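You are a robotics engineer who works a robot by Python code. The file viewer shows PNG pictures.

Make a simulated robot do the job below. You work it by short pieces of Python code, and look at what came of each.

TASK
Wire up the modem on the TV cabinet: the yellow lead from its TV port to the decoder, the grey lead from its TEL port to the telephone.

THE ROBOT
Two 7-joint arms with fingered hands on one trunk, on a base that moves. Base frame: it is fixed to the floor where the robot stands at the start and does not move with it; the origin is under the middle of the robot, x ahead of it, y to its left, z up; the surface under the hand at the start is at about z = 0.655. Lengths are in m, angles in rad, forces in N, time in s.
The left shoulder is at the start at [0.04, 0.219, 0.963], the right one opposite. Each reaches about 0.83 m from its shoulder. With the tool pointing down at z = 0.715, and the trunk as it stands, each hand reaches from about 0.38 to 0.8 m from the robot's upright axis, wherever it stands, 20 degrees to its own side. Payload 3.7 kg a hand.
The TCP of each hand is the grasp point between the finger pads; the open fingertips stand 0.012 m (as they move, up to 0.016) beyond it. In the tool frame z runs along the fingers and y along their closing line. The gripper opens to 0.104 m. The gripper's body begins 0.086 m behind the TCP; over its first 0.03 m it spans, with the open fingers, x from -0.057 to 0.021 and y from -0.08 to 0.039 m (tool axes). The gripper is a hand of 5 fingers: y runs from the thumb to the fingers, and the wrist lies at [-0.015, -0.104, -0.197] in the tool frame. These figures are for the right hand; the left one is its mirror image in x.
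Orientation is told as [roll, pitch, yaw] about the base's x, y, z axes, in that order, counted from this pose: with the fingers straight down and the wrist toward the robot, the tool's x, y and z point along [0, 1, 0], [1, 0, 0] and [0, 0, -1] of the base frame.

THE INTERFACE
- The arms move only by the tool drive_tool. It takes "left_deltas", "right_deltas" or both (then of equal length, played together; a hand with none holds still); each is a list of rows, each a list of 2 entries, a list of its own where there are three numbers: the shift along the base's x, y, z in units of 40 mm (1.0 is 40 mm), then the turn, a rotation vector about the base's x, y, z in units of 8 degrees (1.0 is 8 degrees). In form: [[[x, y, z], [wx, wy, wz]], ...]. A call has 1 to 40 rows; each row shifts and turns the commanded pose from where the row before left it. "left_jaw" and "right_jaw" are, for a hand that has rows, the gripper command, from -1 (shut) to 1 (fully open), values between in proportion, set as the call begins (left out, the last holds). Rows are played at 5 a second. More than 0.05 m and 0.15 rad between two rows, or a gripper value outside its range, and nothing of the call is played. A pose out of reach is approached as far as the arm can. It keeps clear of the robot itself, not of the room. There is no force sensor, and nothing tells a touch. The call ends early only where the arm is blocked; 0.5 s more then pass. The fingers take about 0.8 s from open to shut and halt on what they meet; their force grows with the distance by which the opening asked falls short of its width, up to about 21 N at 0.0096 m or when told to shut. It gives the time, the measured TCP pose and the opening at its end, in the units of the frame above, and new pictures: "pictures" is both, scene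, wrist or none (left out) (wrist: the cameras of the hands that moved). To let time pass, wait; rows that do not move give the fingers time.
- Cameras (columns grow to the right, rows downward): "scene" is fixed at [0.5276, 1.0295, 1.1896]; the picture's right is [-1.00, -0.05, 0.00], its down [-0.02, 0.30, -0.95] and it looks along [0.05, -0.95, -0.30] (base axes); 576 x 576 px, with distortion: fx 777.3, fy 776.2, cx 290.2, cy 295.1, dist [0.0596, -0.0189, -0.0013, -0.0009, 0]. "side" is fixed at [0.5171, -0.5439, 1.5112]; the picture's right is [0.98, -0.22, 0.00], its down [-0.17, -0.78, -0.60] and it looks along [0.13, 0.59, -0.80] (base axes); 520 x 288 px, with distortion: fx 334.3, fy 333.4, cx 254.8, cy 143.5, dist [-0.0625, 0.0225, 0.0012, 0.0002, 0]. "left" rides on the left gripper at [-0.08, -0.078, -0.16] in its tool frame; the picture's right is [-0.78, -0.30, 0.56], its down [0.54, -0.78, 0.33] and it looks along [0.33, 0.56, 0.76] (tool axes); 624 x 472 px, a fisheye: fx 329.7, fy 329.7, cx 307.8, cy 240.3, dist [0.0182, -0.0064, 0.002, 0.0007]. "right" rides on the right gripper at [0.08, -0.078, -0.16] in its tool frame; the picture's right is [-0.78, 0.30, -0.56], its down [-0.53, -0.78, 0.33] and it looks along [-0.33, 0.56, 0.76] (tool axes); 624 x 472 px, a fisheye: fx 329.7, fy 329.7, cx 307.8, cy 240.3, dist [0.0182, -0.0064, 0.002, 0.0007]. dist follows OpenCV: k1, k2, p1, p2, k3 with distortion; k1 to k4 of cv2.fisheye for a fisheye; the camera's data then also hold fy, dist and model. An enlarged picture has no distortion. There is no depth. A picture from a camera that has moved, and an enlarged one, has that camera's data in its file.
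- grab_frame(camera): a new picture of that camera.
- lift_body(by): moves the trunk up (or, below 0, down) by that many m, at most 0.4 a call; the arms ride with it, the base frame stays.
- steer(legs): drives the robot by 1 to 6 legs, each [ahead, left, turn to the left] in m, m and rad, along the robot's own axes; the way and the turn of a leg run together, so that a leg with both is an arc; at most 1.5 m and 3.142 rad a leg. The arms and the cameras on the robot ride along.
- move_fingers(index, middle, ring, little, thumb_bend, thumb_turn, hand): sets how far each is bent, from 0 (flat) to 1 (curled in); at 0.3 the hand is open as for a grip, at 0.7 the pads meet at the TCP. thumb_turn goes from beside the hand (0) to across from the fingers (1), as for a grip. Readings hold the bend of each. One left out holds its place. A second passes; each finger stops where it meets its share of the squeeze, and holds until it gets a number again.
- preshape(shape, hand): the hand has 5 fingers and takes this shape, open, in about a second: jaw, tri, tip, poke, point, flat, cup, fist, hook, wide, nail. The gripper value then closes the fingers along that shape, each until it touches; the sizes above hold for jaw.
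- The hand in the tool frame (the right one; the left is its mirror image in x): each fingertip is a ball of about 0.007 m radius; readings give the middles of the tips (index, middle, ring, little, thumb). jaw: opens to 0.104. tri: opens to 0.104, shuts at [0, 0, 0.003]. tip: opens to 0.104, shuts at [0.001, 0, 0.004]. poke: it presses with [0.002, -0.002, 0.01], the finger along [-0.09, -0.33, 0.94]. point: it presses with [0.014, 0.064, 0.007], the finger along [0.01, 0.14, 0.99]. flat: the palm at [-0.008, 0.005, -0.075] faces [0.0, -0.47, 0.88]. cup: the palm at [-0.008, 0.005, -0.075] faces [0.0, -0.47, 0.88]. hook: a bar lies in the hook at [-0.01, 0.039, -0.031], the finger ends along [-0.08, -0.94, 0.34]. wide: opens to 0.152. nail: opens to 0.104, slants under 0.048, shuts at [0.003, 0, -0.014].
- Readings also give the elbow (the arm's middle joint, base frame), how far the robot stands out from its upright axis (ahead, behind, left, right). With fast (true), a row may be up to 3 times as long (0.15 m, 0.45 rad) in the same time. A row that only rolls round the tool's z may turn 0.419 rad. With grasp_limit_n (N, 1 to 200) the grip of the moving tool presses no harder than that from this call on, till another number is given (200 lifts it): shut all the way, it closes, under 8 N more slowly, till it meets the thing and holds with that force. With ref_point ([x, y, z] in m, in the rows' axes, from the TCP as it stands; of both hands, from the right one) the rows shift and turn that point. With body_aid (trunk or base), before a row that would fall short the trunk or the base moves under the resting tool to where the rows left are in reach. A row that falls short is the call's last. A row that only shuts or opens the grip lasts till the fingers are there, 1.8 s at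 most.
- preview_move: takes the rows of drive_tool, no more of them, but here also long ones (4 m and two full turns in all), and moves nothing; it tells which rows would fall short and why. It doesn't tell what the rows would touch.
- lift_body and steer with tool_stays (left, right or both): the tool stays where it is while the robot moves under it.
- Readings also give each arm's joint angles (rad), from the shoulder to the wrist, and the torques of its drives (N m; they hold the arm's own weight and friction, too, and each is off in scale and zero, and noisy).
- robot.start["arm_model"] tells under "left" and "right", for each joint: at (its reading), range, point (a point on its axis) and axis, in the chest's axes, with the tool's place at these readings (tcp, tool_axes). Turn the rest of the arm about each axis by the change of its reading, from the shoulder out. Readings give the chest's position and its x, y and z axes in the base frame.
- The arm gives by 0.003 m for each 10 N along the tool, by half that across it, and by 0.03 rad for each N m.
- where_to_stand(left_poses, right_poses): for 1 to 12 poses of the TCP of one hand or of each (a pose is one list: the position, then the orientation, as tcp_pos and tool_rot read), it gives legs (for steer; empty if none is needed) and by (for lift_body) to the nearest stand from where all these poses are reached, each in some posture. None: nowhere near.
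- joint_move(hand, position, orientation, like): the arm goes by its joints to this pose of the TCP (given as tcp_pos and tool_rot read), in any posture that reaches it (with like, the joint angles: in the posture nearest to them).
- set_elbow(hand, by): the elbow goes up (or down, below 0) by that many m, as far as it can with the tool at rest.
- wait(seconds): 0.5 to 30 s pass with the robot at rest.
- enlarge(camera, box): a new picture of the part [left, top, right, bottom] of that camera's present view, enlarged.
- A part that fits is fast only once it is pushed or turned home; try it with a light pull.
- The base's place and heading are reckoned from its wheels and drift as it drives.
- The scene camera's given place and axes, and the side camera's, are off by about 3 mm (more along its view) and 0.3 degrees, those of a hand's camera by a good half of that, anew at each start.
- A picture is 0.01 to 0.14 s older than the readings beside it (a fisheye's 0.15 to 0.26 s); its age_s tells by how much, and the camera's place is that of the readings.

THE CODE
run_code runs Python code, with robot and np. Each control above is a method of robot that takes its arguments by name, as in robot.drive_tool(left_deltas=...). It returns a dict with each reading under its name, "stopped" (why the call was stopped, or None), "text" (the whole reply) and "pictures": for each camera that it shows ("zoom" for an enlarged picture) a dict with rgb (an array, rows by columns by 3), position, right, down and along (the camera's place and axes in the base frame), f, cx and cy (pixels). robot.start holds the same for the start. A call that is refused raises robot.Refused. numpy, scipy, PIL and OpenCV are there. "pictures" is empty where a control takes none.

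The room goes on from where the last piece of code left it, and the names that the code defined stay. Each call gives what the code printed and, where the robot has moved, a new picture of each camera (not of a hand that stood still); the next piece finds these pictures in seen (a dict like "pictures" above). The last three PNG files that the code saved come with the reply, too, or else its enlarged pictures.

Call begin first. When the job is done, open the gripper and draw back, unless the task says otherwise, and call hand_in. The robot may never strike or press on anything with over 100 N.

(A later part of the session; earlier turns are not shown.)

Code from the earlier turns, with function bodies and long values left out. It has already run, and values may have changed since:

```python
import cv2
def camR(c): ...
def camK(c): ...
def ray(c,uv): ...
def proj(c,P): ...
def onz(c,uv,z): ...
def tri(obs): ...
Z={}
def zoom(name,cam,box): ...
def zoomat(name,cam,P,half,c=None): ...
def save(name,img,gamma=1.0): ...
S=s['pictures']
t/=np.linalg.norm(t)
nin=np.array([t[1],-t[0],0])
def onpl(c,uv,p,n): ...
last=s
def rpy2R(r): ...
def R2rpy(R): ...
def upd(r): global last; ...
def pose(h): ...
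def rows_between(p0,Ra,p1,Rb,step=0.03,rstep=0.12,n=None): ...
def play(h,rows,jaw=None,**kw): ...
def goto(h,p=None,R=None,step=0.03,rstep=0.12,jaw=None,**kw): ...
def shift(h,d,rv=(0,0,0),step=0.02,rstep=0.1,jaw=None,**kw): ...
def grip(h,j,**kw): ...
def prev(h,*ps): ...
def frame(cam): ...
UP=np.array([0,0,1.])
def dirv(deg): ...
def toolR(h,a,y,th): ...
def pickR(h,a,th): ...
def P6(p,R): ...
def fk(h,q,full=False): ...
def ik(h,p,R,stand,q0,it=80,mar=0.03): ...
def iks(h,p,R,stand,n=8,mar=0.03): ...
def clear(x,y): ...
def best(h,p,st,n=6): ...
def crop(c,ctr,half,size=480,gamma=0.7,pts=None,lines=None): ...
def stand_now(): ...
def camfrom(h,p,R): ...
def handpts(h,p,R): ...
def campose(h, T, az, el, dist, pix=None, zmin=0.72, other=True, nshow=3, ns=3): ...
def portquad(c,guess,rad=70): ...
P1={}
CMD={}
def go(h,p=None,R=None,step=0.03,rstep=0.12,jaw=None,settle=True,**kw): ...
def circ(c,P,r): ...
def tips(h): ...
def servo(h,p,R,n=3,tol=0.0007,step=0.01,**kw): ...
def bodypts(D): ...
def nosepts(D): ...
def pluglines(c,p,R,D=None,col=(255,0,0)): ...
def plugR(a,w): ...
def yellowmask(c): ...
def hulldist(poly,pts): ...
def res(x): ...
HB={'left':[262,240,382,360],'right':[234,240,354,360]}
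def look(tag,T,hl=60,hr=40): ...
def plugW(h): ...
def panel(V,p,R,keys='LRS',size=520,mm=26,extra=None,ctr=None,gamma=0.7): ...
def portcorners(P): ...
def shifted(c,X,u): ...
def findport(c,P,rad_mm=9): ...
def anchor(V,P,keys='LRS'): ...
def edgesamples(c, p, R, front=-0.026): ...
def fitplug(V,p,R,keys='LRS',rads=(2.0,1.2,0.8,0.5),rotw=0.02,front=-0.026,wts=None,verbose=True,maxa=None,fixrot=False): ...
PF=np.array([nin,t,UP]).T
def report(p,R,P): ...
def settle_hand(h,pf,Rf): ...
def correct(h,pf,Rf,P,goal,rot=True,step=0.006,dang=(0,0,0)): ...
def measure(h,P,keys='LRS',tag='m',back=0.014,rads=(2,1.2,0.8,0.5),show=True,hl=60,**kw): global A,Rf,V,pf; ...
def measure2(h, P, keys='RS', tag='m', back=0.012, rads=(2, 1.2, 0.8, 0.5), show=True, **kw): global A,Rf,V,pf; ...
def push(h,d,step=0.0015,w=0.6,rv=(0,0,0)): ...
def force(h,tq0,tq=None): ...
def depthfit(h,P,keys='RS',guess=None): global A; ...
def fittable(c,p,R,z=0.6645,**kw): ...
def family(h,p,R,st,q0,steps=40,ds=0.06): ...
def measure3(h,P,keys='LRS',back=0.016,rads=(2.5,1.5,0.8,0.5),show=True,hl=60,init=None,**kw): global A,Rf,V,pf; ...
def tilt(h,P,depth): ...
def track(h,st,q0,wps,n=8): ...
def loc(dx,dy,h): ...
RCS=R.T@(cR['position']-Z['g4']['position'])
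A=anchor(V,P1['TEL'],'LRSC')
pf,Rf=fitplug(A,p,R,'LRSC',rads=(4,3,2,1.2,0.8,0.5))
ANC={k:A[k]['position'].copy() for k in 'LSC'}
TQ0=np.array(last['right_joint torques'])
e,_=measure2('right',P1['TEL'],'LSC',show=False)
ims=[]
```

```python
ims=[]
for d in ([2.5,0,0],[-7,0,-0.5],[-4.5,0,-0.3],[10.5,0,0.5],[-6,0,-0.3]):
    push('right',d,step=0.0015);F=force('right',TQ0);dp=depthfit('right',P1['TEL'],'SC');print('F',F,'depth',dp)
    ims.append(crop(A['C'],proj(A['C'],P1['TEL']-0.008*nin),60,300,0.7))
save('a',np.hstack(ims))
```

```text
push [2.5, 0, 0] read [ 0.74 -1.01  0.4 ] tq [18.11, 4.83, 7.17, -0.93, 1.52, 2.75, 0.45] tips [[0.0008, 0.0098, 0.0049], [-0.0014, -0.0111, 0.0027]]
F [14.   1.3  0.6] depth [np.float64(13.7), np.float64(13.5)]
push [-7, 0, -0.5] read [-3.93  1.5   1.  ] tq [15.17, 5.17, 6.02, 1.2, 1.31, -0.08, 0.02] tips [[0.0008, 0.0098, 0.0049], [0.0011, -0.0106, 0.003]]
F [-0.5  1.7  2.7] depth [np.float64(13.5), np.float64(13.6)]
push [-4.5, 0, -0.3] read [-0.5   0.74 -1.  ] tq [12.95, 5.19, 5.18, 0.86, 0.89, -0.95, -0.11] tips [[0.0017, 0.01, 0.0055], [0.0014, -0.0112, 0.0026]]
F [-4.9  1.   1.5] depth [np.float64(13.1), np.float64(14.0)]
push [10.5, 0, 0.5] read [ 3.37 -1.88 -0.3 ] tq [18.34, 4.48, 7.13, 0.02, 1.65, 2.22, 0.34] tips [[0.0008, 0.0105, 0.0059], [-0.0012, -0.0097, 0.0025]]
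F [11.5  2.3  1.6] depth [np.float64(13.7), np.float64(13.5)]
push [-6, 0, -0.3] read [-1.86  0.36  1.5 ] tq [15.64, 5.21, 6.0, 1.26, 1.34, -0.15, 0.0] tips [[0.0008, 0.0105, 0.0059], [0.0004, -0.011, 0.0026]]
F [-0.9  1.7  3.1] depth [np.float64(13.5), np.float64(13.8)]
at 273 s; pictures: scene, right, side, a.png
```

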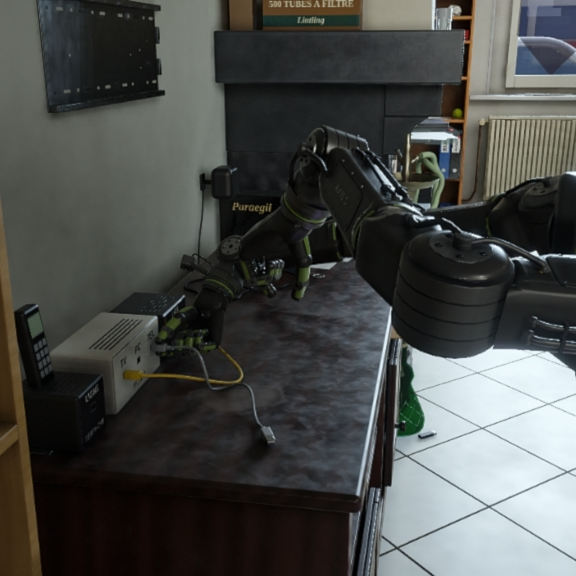

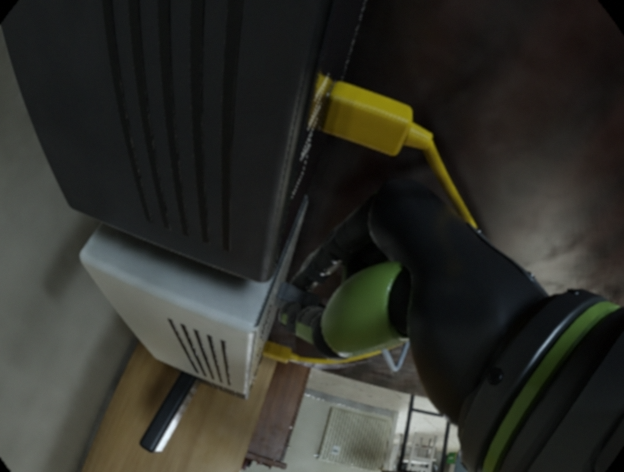

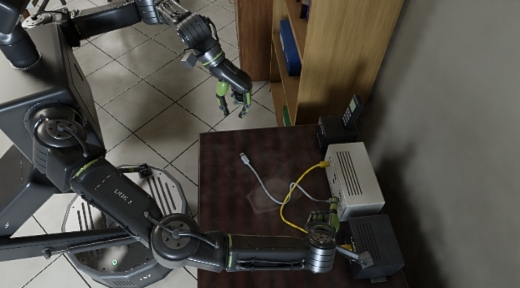

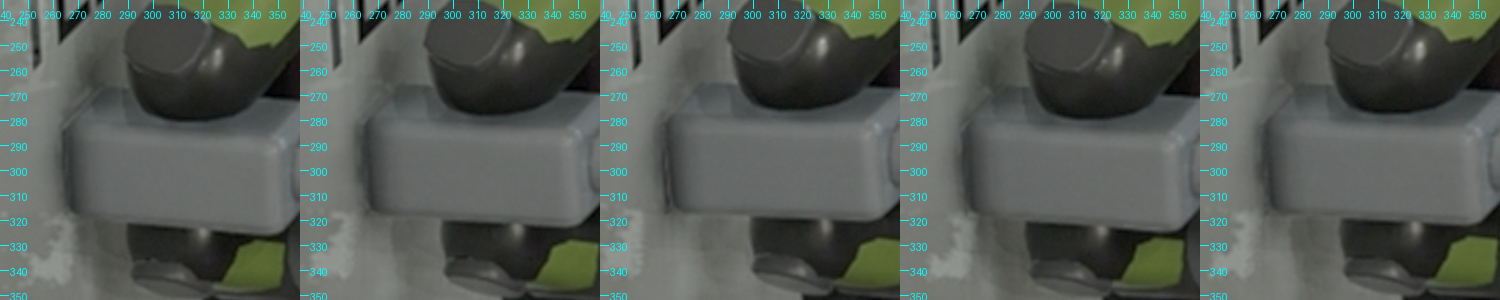

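```python
grip('right',-0.57);upd(robot.wait(seconds=0.5))
p,R=pose('right');CMD['right']=(p,R)
go('right',p-0.019*t-0.018*nin+[0,0,0.002],R,step=0.005)
im1=frame('right')['rgb'];im2=zoomat('t','left',P1['TEL']-0.06*nin-0.03*t,60)['rgb']
go('right',p-0.023*t-0.024*nin+[0,0,0.03],R,step=0.006,settle=False)
go('right',p-0.023*t-0.06*nin+[0,0,0.12],R,step=0.015)
save('a',np.hstack([cv2.resize(im1,(661,500)),cv2.resize(im2,(500,500))]),0.6)
save('b',zoomat('t','left',[0.70,-0.07,0.67],110),0.7)
```

```text
right width 0.0247 bend [0.6, 0.96, 0.97, 0.97, 0.6, 1.0] 
 tips [[0.0, 0.019, 0.0039], [-0.0091, -0.0038, -0.0514], [-0.0248, -0.0061, -0.0592], [-0.0375, -0.0076, -0.0629], [0.0001, -0.0202, 0.0031]]
right at [ 0.7961 -0.2035  0.7099] err mm [ 0.4  0.6 -0.9] deg [ 0.1  -0.06  0.23] w 0.0242
right at [ 0.7892 -0.2075  0.7382] err mm [-0.  -0.2 -0.6] deg [ 0.1  -0.06  0.34] w 0.0242
right at [ 0.7537 -0.2008  0.8301] err mm [0.2 1.8 1.3] deg [ 0.09 -0.07  0.17] w 0.0242
at 281 s; pictures: scene, right, side, a.png, b.png
```

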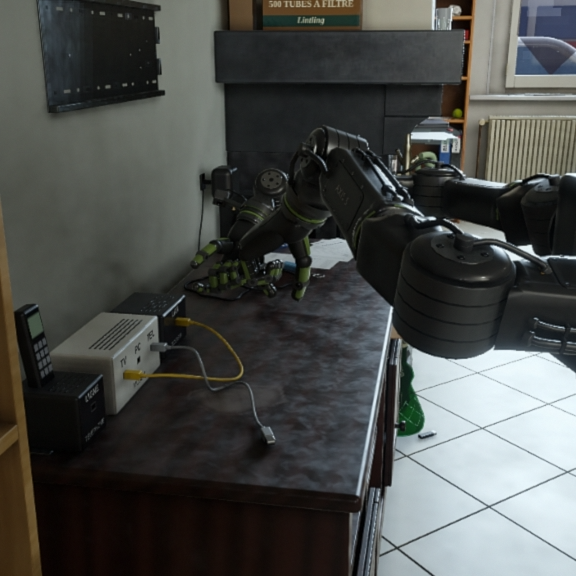

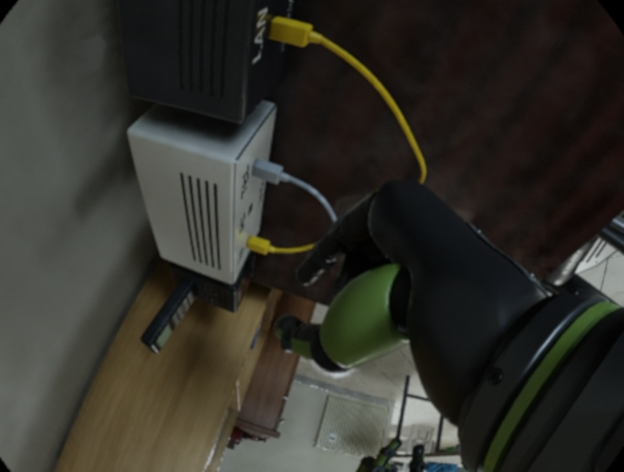

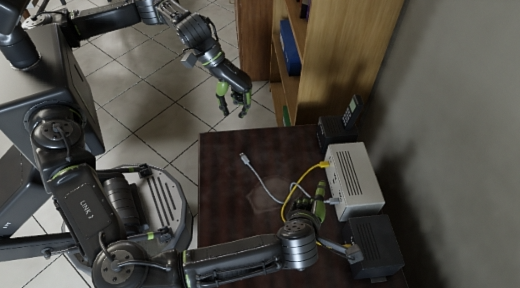

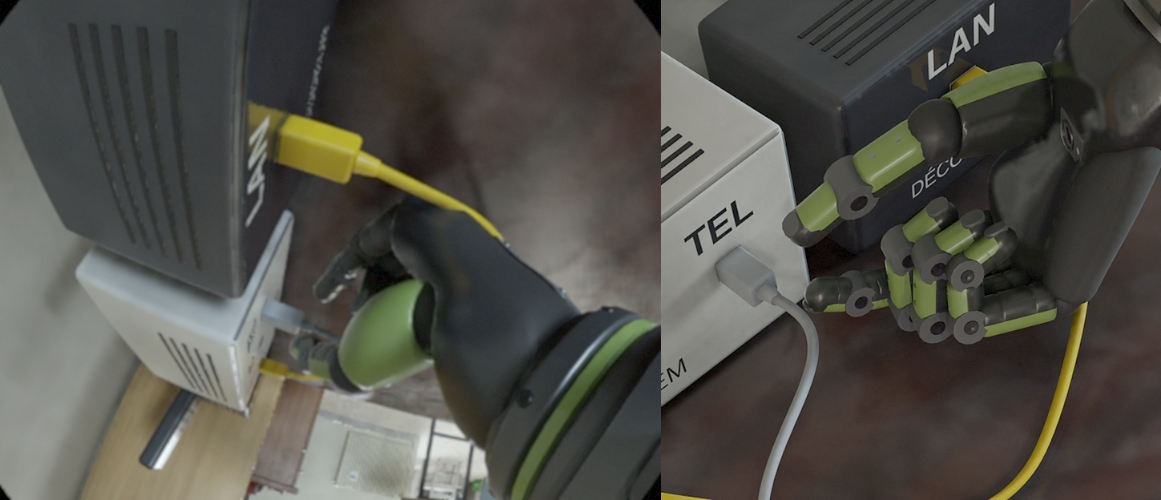

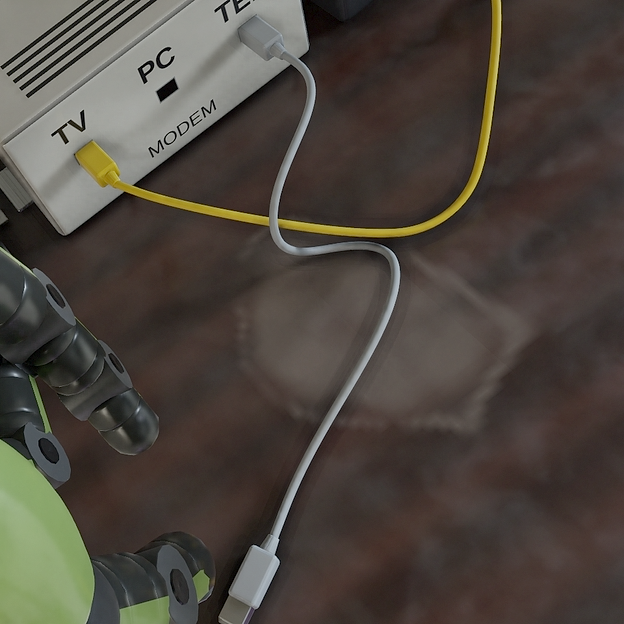

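```python
b0=onz(S['side'],(245,159),0.663);print(b0)
cL=zoomat('bL','left',b0,40);cC=zoomat('bC','scene',b0,48,S['scene']);cS=zoomat('bS','side',b0,24,S['side'])
save('a',np.hstack([crop(cL,(312,312),312,480),crop(cC,(288,288),288,480),crop(cS,(260,144),144,480)]))
pl1=np.array([0.56,0.36,0.96]);Rl1=rpy2R([-0.2,0,-0.1])
tx=prev('left',(pl1,Rl1));print(tx[:200])
if tx.startswith('every'): go('left',pl1,Rl1,step=0.025)
```

```text
[0.6139 0.031  0.663 ]
every row is in reach
left fingertips at the last pose, as now bent (base frame): [[0.578, 0.356, 0.957], [0.558, 0.378, 1.006], [0.557, 0.395, 1.009], [0.556, 0.407, 1.013], [0.541, 0.36, 0.958]]
left at [0.5621 0.3605 0.9588] err mm [ 2.1  0.5 -1.2] deg [-0.39  0.16 -0.29] w 0.024
at 284 s; pictures: scene, left, side, a.png
```

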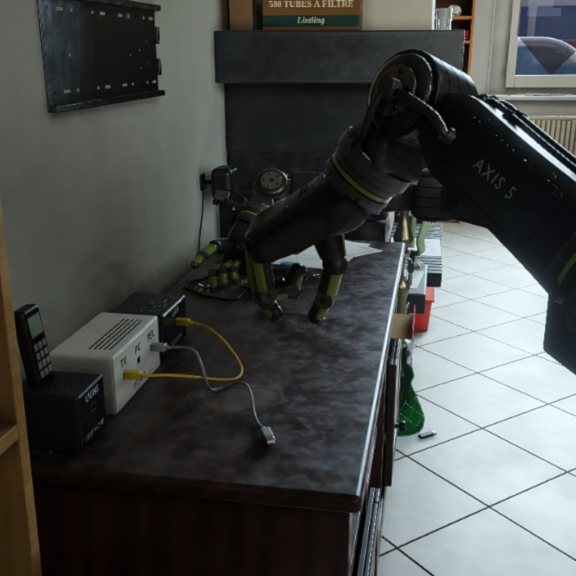

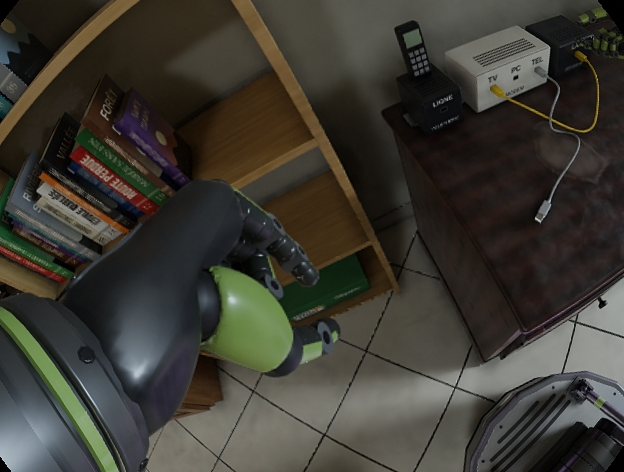

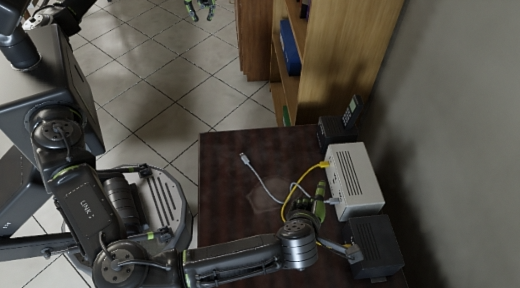

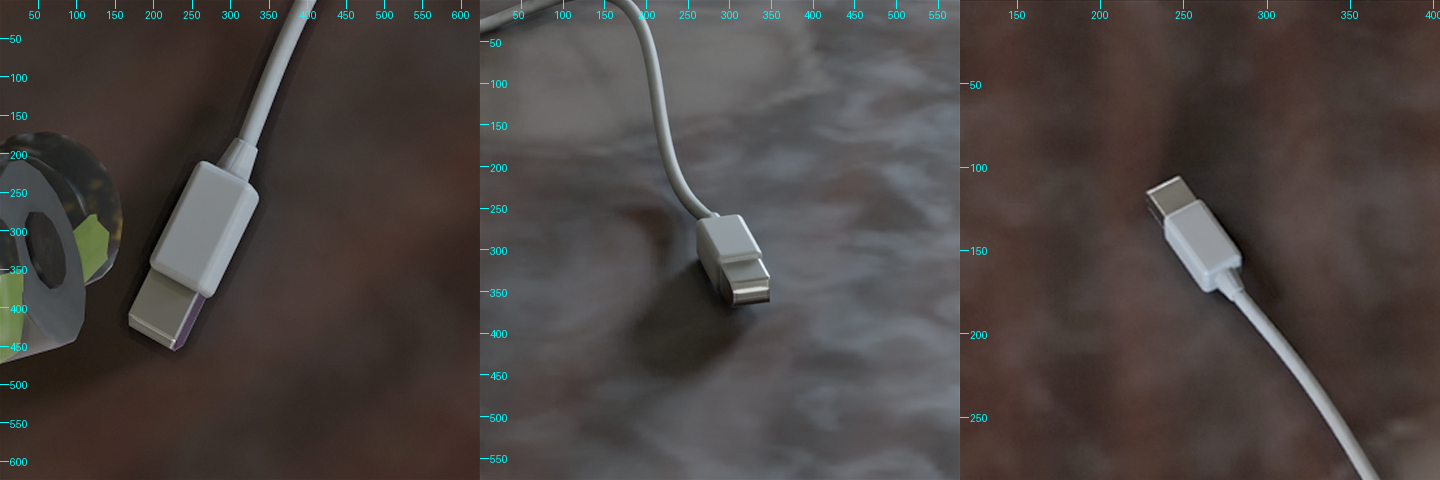

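```python
aB=dirv(114);RB=plugR(aB,np.cross(UP,aB))
cS2={**cS,'position':ANC['S']};cC2={**cC,'position':ANC['C']};cL2={**cL,'position':ANC['L']}
pB,e=tri([(cS2,(250,131)),(cC2,(313,327)),(cL2,(240,360))]);print(pB,e)
pB,RB=fitplug({'S':cS2,'C':cC2,'L':cL2},pB,RB,'SCL',rads=(4,3,2,1.2,0.8,0.5),rotw=0.05);hd=np.degrees(np.arctan2(RB[1,0],RB[0,0]));print(pB,hd,RB[2])
save('a',panel({'S':cS2,'C':cC2,'L':cL2},pB,RB,'SCL',size=360))
aB=dirv(hd);Rbp=pickR('right',aB,30);Rbi=pickR('right',nin,30);GB=pB-0.0155*aB+[0,0,0.006]
w1=np.array([0.68,-0.02,0.80]);Rw1=pickR('right',dirv(60),30)
print(prev('right',(w1,Rw1),(GB+[0,0,0.05],Rbp),(GB,Rbp))[:300])
print(prev('right',(w1,Rw1),(GB+[0,0,0.05],Rbp),(GB,Rbp),(GB+[0.03,0,0.07],Rbp),(P1['LIGNE']-0.09*nin+[0,0,0.03],Rbi),(P1['LIGNE']-0.0*nin,Rbi))[:400])
st=stand_now()
for s_ in (st,(st[0]+0.012,st[1]+0.1,st[2],st[3]),(st[0]+0.012,st[1]+0.1,st[2]+0.15,st[3]),(st[0],st[1],st[2]+0.2,st[3])):
    o=track('right',s_,[1.2,1.04,-1.3,1.68,1.82,-0.84,0.13],[(GB,Rbp),(GB+[0.03,0,0.07],Rbp),(P1['LIGNE']-0.09*nin+[0,0,0.03],Rbi),(P1['LIGNE'],Rbi)])
    print(np.round(s_,2),None if o is None else [(q.round(2).tolist(),el.round(2).tolist()) for q,el in (o[0],o[2],o[3])])
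```

```text
[0.6136 0.0406 0.6603] [1.0, 0.5, 1.4]
fit n [191, 224, 220] med res mm 0.186
[0.6131 0.0424 0.6602] 109.53749278489062 [0.045  0.0994 0.994 ]
every row is in reach
right fingertips at the last pose, as now bent (base frame): [[0.635, 0.034, 0.662], [0.625, -0.005, 0.702], [0.628, -0.023, 0.701], [0.632, -0.035, 0.701], [0.599, 0.021, 0.663]]
every row is in reach
right fingertips at the last pose, as now bent (base frame): [[0.862, 0.026, 0.702], [0.832, 0.052, 0.742], [0.815, 0.058, 0.741], [0.802, 0.06, 0.741], [0.867, 0.064, 0.703]]
[0.12 0.15 0.22 0.96] [([1.06, 1.28, -1.43, 1.94, 1.34, -0.5, 0.73], [0.37, -0.32, 0.91]), ([1.45, 0.35, -1.58, 1.21, 0.81, -1.95, 2.86], [0.52, -0.07, 0.93]), ([1.43, 0.06, -1.62, 0.43, 0.76, -1.56, 2.54], [0.51, 0.02, 0.92])]
[0.13 0.25 0.22 0.96] [([0.94, 1.5, -1.36, 1.87, 1.93, -0.46, 0.07], [0.32, -0.25, 0.94]), ([1.4, 0.66, -1.51, 1.48, 0.74, -1.95, 2.81], [0.51, -0.07, 0.92]), ([1.39, 0.45, -1.54, 0.91, 0.69, -1.65, 2.59], [0.53, -0.01, 0.91])]
[0.13 0.25 0.37 0.96] [([0.97, 1.73, -1.52, 1.94, 2.19, -0.33, -0.16], [0.34, -0.24, 0.98]), ([1.43, 0.9, -1.57, 1.64, 0.82, -1.96, 2.91], [0.53, -0.08, 0.93]), ([1.41, 0.73, -1.59, 1.15, 0.76, -1.7, 2.7], [0.55, -0.03, 0.92])]
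[0.12 0.15 0.42 0.96] None
at 284 s; pictures: scene, side, a.png
```

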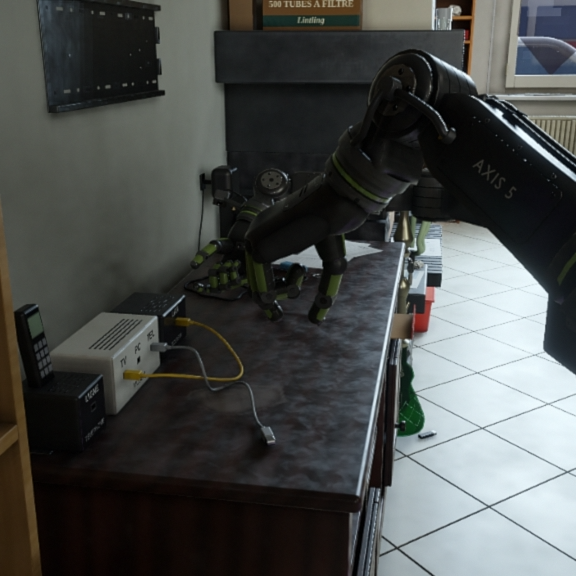

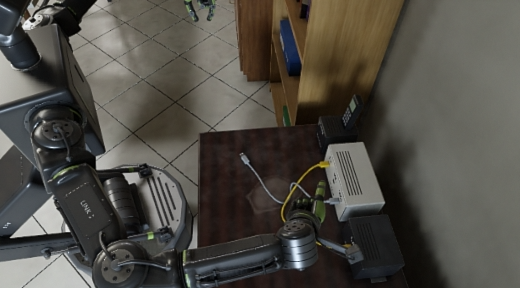

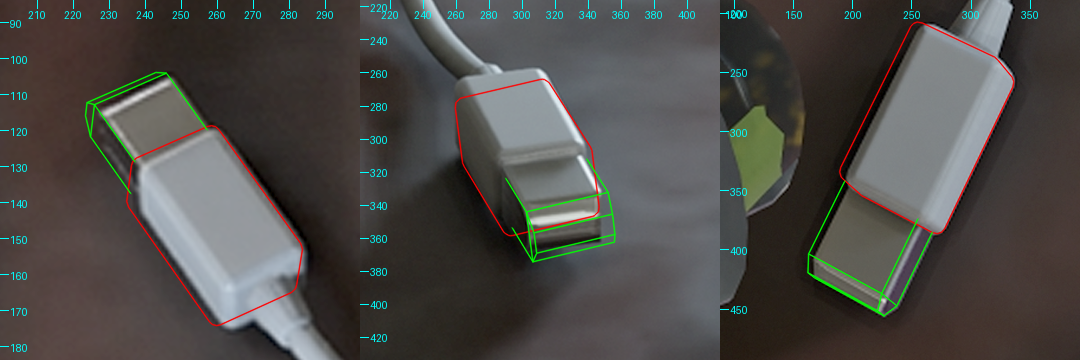

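```python
w0=np.array([0.66,-0.09,0.82])
tx=prev('right',(w0,Rw1));print(tx[:100])
if tx.startswith('every'): go('right',w0,Rw1,step=0.02,rstep=0.1)
x,y,hd_=last['robot x, y, heading']
r=upd(robot.steer(legs=[loc(0.012,0.09,hd_)]));upd(robot.wait(seconds=0.5));CMD.clear()
print(r['stopped'],last['robot x, y, heading'],last['left_tcp_pos'],last['right_tcp_pos'],last['right_joint angles'])
tx=prev('right',(GB+[0,0,0.05],Rbp),(GB,Rbp),(GB+[0.03,0,0.07],Rbp),(P1['LIGNE']-0.07*nin+[0,0,0.03],Rbi),(P1['LIGNE']+0.005*nin,Rbi));print(tx[:300])
```

```text
every row is in reach
right fingertips at the last pose, as now bent (base frame): [[0.677, -0.1, 0.
right at [ 0.66   -0.0916  0.8179] err mm [ 0.  -1.6 -2.1] deg [-0.32  0.32  0.21] w 0.0242
None [0.133, 0.239, 0.22] [0.5745, 0.4487, 0.959] [0.6738, -0.0022, 0.8185] [1.264, 1.503, -1.168, 2.178, 0.983, -1.141, 1.709]
every row is in reach
right fingertips at the last pose, as now bent (base frame): [[0.867, 0.028, 0.703], [0.837, 0.054, 0.743], [0.819, 0.059, 0.743], [0.807, 0.062, 0.742], [0.871, 0.066, 0.704]]
at 292 s; pictures: scene, right, left, side
```

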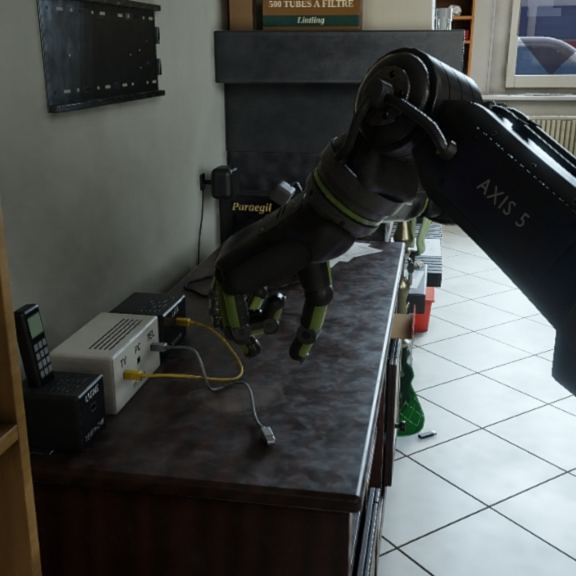

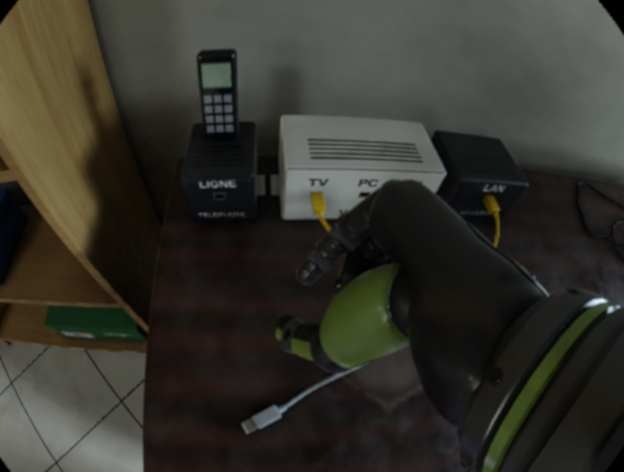

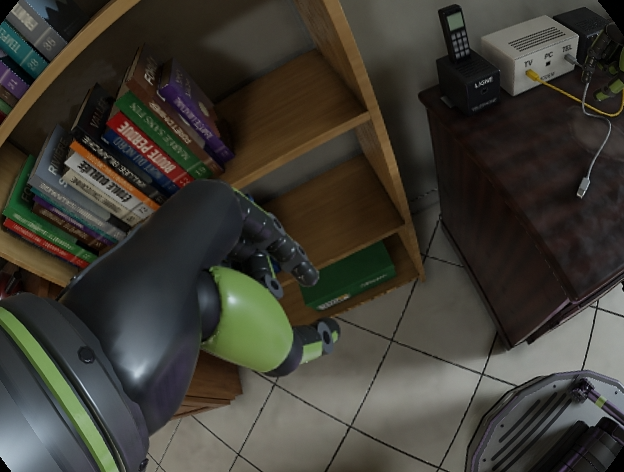

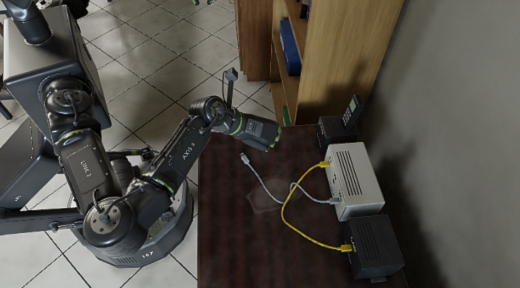

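```python
def rz(name,P,half):
    c=zoomat(name,'right',P,half);Z[name]={**c,'position':c['position']+pose('right')[1]@RCS};return Z[name]
rz('q1',P1['LIGNE'],40)
go('right',GB-0.06*aB+[0,0,0.07],Rbp,step=0.02,rstep=0.1,jaw=-0.5);rz('b1',GB,50);rz('q2',P1['LIGNE'],40)
go('right',GB-0.03*aB-0.06*Rbp[:,1]+[0,0,0.05],Rbp,step=0.02);rz('b2',GB,55)
obs=[];hs=[];ims=[]
for k in ('b1','b2'):
    p,R=fitplug({'X':Z[k]},pB,plugR(aB,np.cross(UP,aB)),'X',rads=(5,3,2,1.2,0.8,0.5),rotw=0.05);obs.append((Z[k],proj(Z[k],p)));hs.append(np.degrees(np.arctan2(R[1,0],R[0,0])));print(p,hs[-1],R[2].round(2))
    ims.append(crop(Z[k],(312,312),200,480,0.6,lines=pluglines(Z[k],p,R)))
pB2,e=tri(obs);print(pB2,e)
save('a',np.hstack(ims))
print(tri([(Z[k],findport(Z[k],P1['LIGNE'],14)[0]) for k in('q1','q2')]),P1['LIGNE'])
```

```text
right at [ 0.6376 -0.0277  0.7373] err mm [-0.8  1.   1.1] deg [0.04 0.13 0.11] w 0.0264
right at [ 0.5717 -0.0201  0.7183] err mm [-0.1  0.4  2.1] deg [0.02 0.01 0.  ] w 0.0264
fit n [217] med res mm 0.053
[0.6176 0.0489 0.6534] 108.63579610712749 [-0.02 -0.01  1.  ]
fit n [178] med res mm 0.108
[0.6064 0.0389 0.6798] 94.67867438495541 [-0.37 -0.47  0.8 ]
[0.6169 0.0477 0.6577] [0.6, 0.6]
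(array([0.8605, 0.0481, 0.7084]), [1.5, 1.5]) [0.8624 0.0455 0.7064]
at 296 s; pictures: scene, right, side, a.png
```

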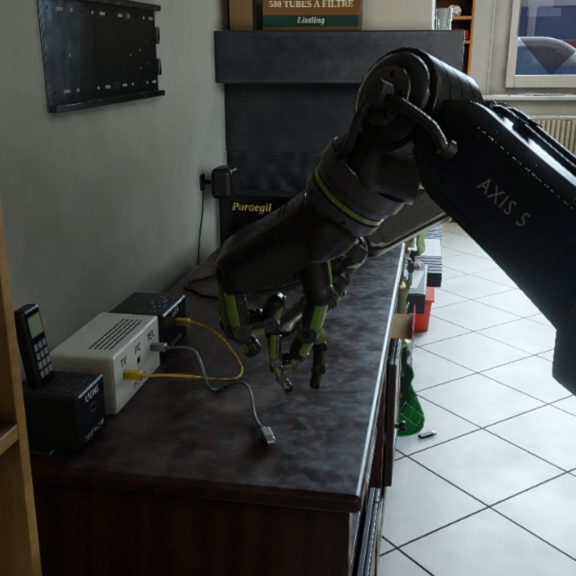

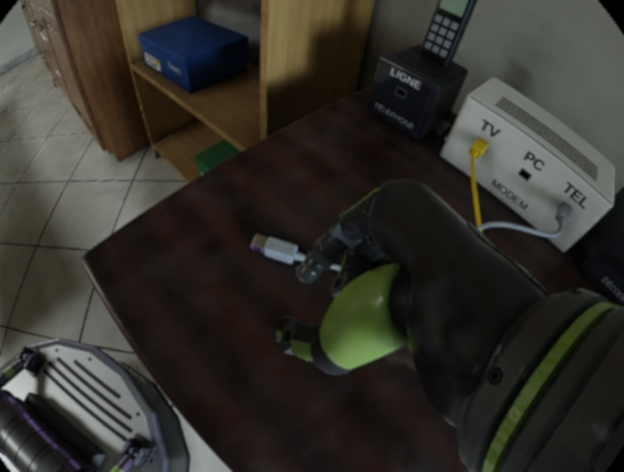

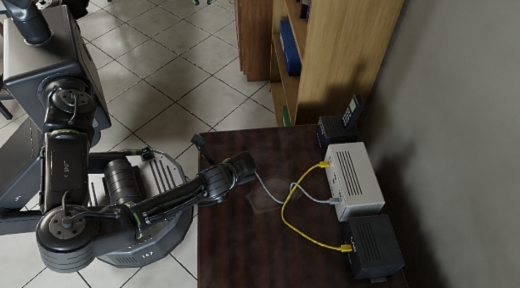

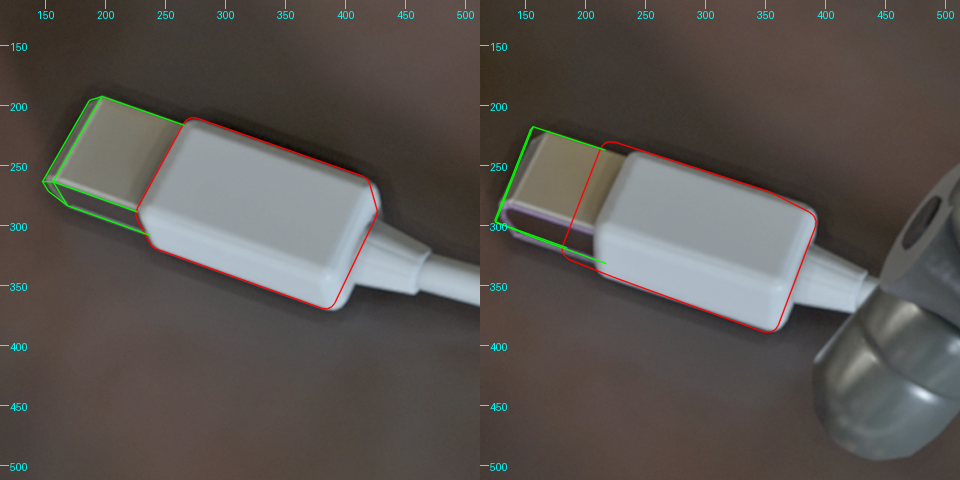

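```python
aB=dirv(108.6);RB=plugR(aB,np.cross(UP,aB));Rbp=pickR('right',aB,30)
pB3,_=fittable(Z['b1'],np.array([0.6176,0.0489,0.6534]),RB,z=0.661)
pin=pB3-0.0135*aB
go('right',pin-0.004*Rbp[:,2]+[0,0,0.04],Rbp,step=0.015,settle=False)
go('right',pin-0.004*Rbp[:,2]+[0,0,0.02],Rbp,step=0.008)
c=zoom('b3','right',HB['right']);cR={**c,'position':c['position']+pose('right')[1]@RCS};T=tips('right')
cC=zoomat('bC2','scene',pB3+[0,0,0.008],48,S['scene']);cC={**cC,'position':ANC['C']}
save('a',np.hstack([crop(k,ct,hf,560,0.6,lines=pluglines(k,pB3,RB)+[(circ(k,T[0],0.0065),(0,128,255)),(circ(k,T[4],0.008),(0,128,255))]) for k,ct,hf in ((cR,(312,312),312),(cC,(288,270),170))]))
```

```text
fit n [217] med res mm 0.052
front [0.6162 0.0457 0.661 ] heading 108.6 axes z [-0.02 -0.01  1.  ]
right at [0.6209 0.0324 0.7056] err mm [-0.2  1.4  1.1] deg [0.27 0.33 0.08] w 0.0264
right at [0.6208 0.0316 0.6828] err mm [-0.3  0.6 -1.7] deg [0.09 0.15 0.08] w 0.0264
at 299 s; pictures: scene, right, side, a.png
```

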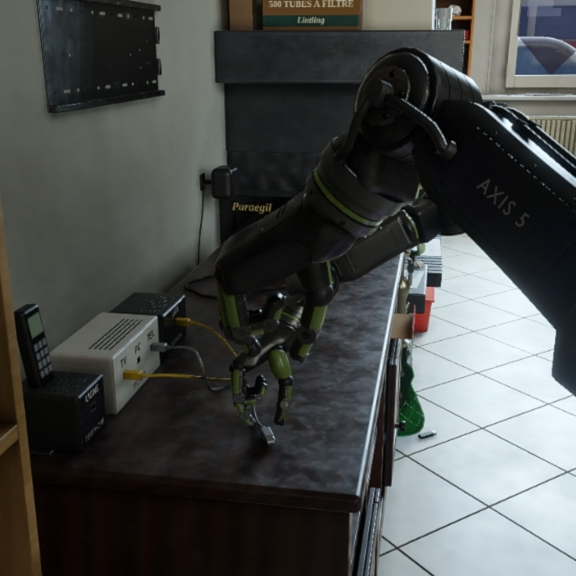

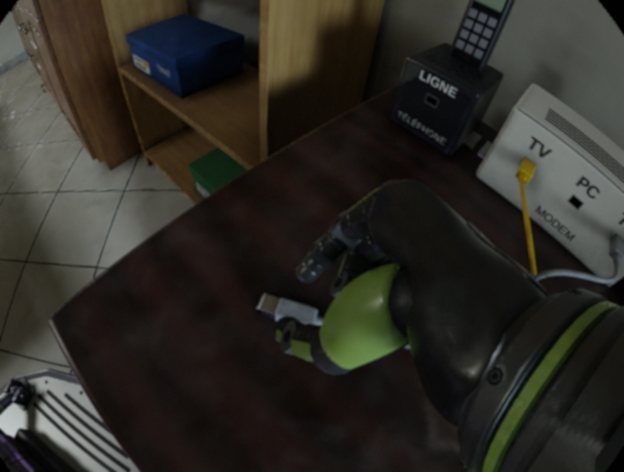

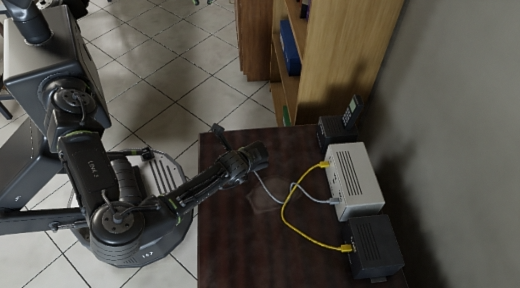

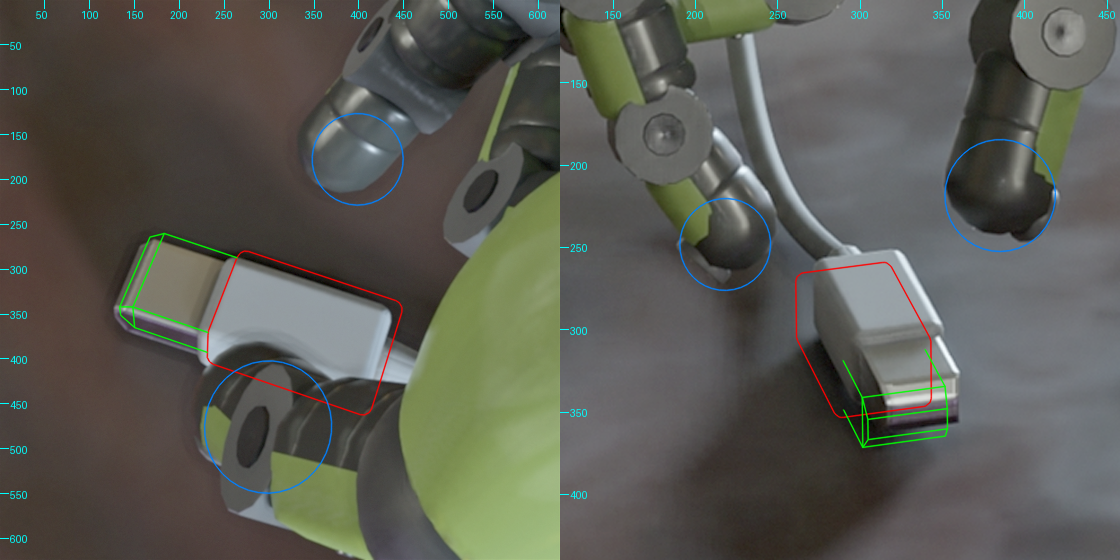

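```python
M=(T[0]+T[4])/2
cR2=shifted(cR,M,proj(cR,M)+[-11,-18]);cC2=shifted(cC,M,proj(cC,M)+[1.5,-9.5])
p0,e=tri([(cR2,proj(cR,pB3)+[-12,3]),(cC2,proj(cC,pB3)+[9,-8])]);print(p0,e)
pB4,RB4=fitplug({'R':cR2,'C':cC2},p0,RB,'RC',rads=(2,1.2,0.8,0.5),rotw=0.1)
rel=RB.T@(M-pB4)*1000;print(pB4,RB4[:,0],RB4[2],'pinch in plug frame',rel)
im0=panel({'R':cR2,'C':cC2},pB4,RB4,'RC',size=400)
want=pB4-0.0135*aB+[0,0,0.0024]
d=want-M;print(d*1000)
shift('right',d+[0,0,0.006],step=0.006);upd(robot.wait(seconds=0.5));shift('right',[0,0,-0.005],step=0.0025);upd(robot.wait(seconds=0.6));CMD['right']=pose('right')
T=tips('right');print('pinch in plug frame',RB.T@((T[0]+T[4])/2-pB4)*1000,last['right_joint torques'])
c={**zoomat('t','scene',pB3,48,S['scene']),'position':cC2['position']};wv=Rbp[:,1]
save('a',np.hstack([im0,crop(zoom('g5','right',HB['right']),(312,312),312,400,0.6),crop(c,(300,280),130,400,0.6,lines=[(circ(c,want+0.0205*wv,0.0065),(0,128,255)),(circ(c,want-0.0205*wv,0.008),(0,128,255))])]))
```

```text
[0.6144 0.0444 0.6599] [0.1, 0.1]
fit n [197, 267] med res mm 0.11
[0.6143 0.0441 0.6597] [-0.3122  0.95   -0.0115] [-0.0115 -0.0258  0.9996] pinch in plug frame [-12.2168  -1.9475  20.153 ]
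[ -1.4365  -1.8374 -17.753 ]
pinch in plug frame [-13.7199   0.1498   6.0587] [8.01, 5.69, 6.75, 0.79, 0.23, 0.71, 0.09]
at 302 s; pictures: scene, right, side, a.png
```

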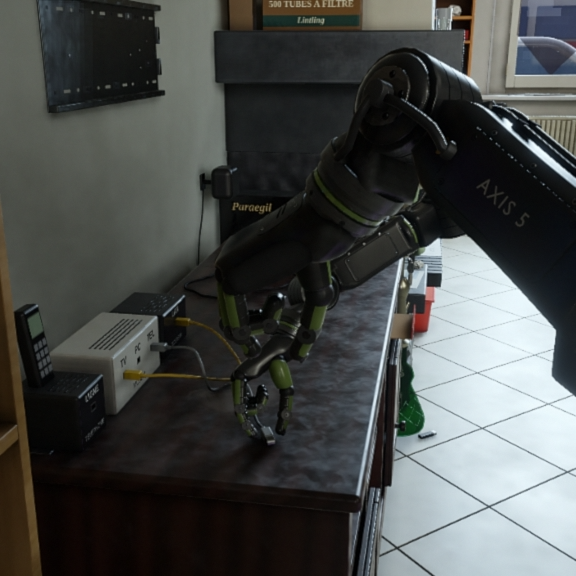

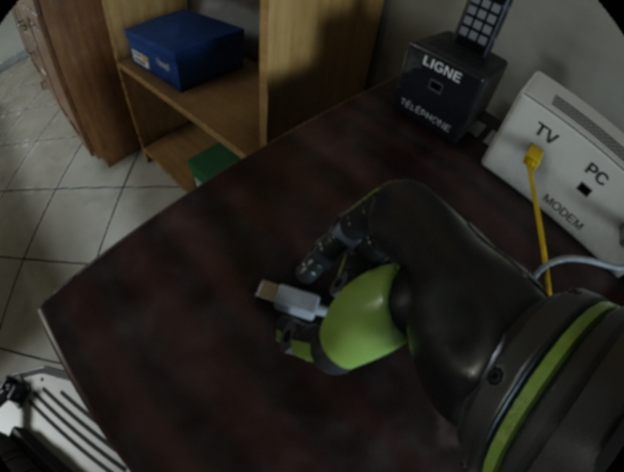

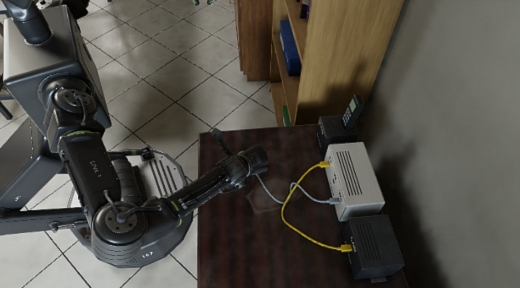

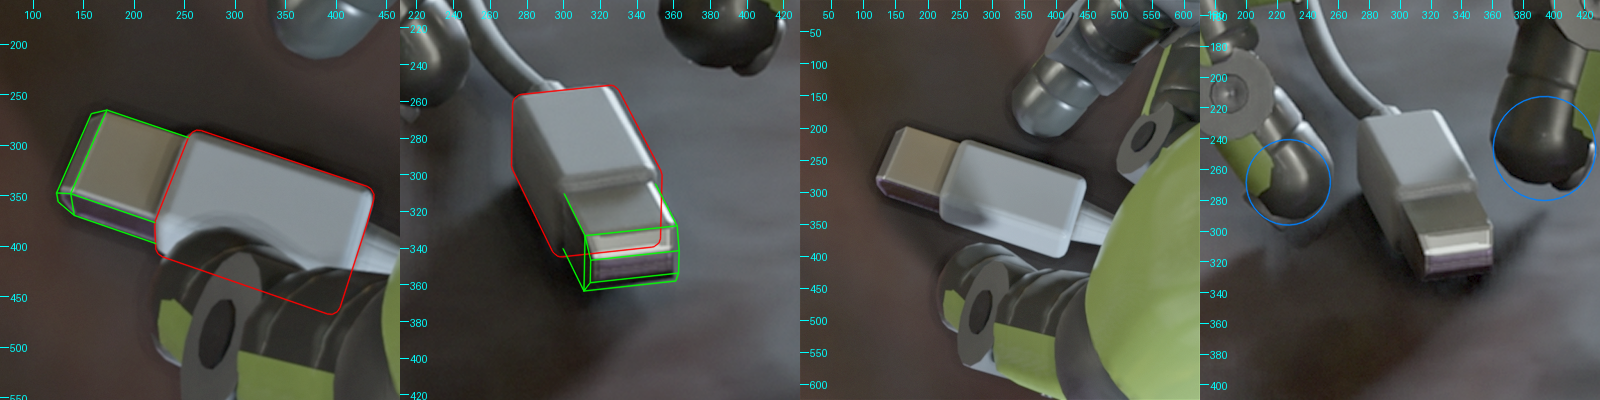

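```python
tq=np.array(last['right_joint torques'])
shift('right',[0,0,-0.0025],step=0.0015);upd(robot.wait(seconds=0.6));print(force('right',tq),pose('right')[0])
def sc():
    c={**zoomat('t','scene',pB3,48,S['scene']),'position':cC2['position']}
    return crop(c,(300,280),130,420,0.6,lines=[(circ(c,want+0.0205*wv,0.0065),(0,128,255)),(circ(c,want-0.0205*wv,0.008),(0,128,255))])
im0=sc()
grip('right',-1,grasp_limit_n=6);print(force('right',tq))
im1=sc();im2=crop(zoom('t','right',HB['right']),(294,300),220,420,0.6)
save('a',np.hstack([im0,im1,im2]))
```

```text
[ 0.1  0.3 -3.6] [0.6204 0.0297 0.6678]
right width 0.0107 bend [0.66, 0.94, 0.97, 0.98, 0.66, 1.0] 
 tips [[0.001, 0.0111, 0.0037], [-0.0077, -0.0045, -0.0495], [-0.0255, -0.0074, -0.0583], [-0.0362, -0.0084, -0.0643], [0.0014, -0.0128, 0.0039]]
[ 0.5  0.5 -2.7]
at 305 s; pictures: scene, right, side, a.png
```

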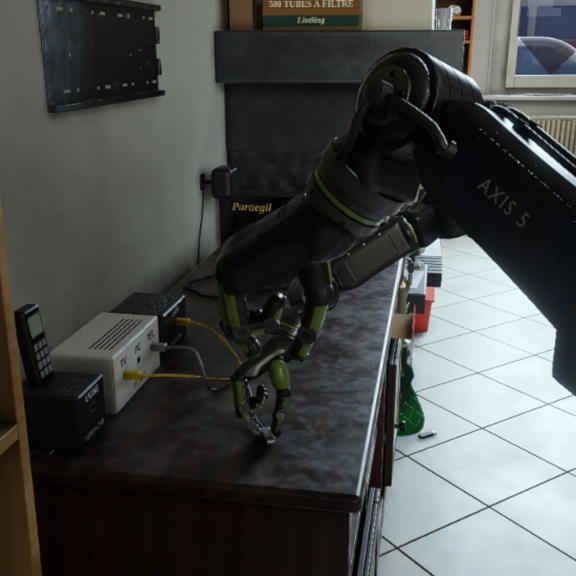

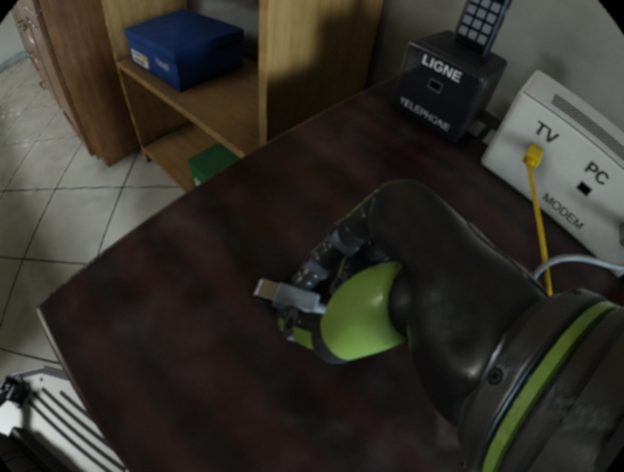

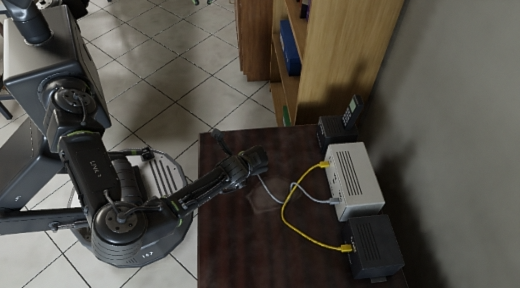

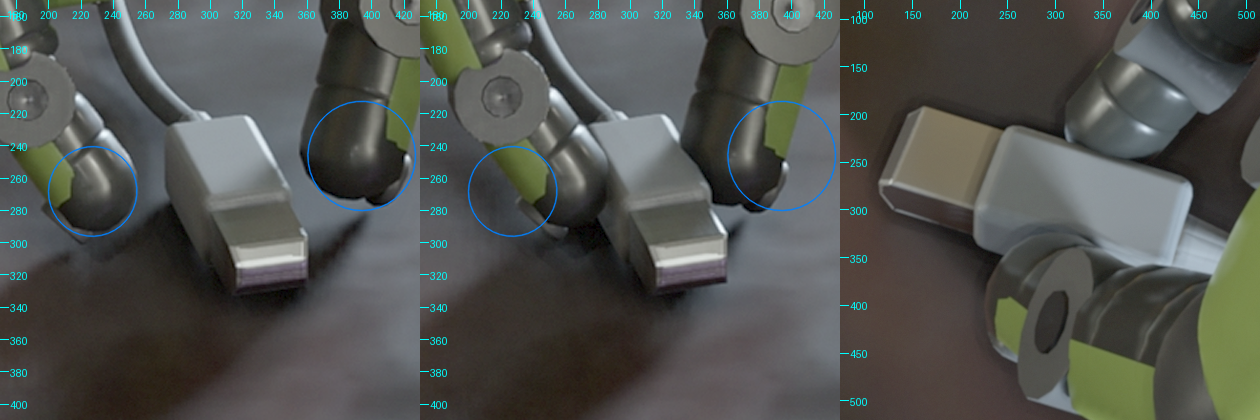

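```python
shift('right',[0,0,0.005],step=0.002);upd(robot.wait(seconds=0.5));CMD['right']=pose('right')
def sc2():
    c=zoomat('t','scene',pose('right')[0]+[0,0.01,-0.003],48,S['scene']);return crop(c,(288,288),130,400,0.6)
im0=sc2();grip('right',-1,grasp_limit_n=200);upd(robot.wait(seconds=0.5));im1=sc2()
h0=crop(zoom('t','right',HB['right']),(294,300),220,400,0.6)
upd(robot.wait(seconds=3));im2=sc2();h1=crop(zoom('t','right',HB['right']),(294,300),220,400,0.6)
print(last['right_width'],last['right_fingertips'])
save('a',np.vstack([np.hstack([im0,im1,im2]),np.hstack([h0,h1,h1*0])]))
```

```text
right width 0.011 bend [0.67, 0.99, 1.0, 1.0, 0.66, 1.0] 
 tips [[0.0015, 0.0112, 0.0031], [-0.0083, -0.0026, -0.0562], [-0.0247, -0.0055, -0.0634], [-0.0371, -0.0063, -0.0672], [0.0025, -0.0128, 0.0026]]
0.0096 [[0.0015, 0.0112, 0.0031], [-0.0079, -0.0027, -0.0583], [-0.0258, -0.0035, -0.0649], [-0.0365, -0.0053, -0.0703], [0.0025, -0.0128, 0.0026]]
at 310 s; pictures: scene, right, side, a.png
```

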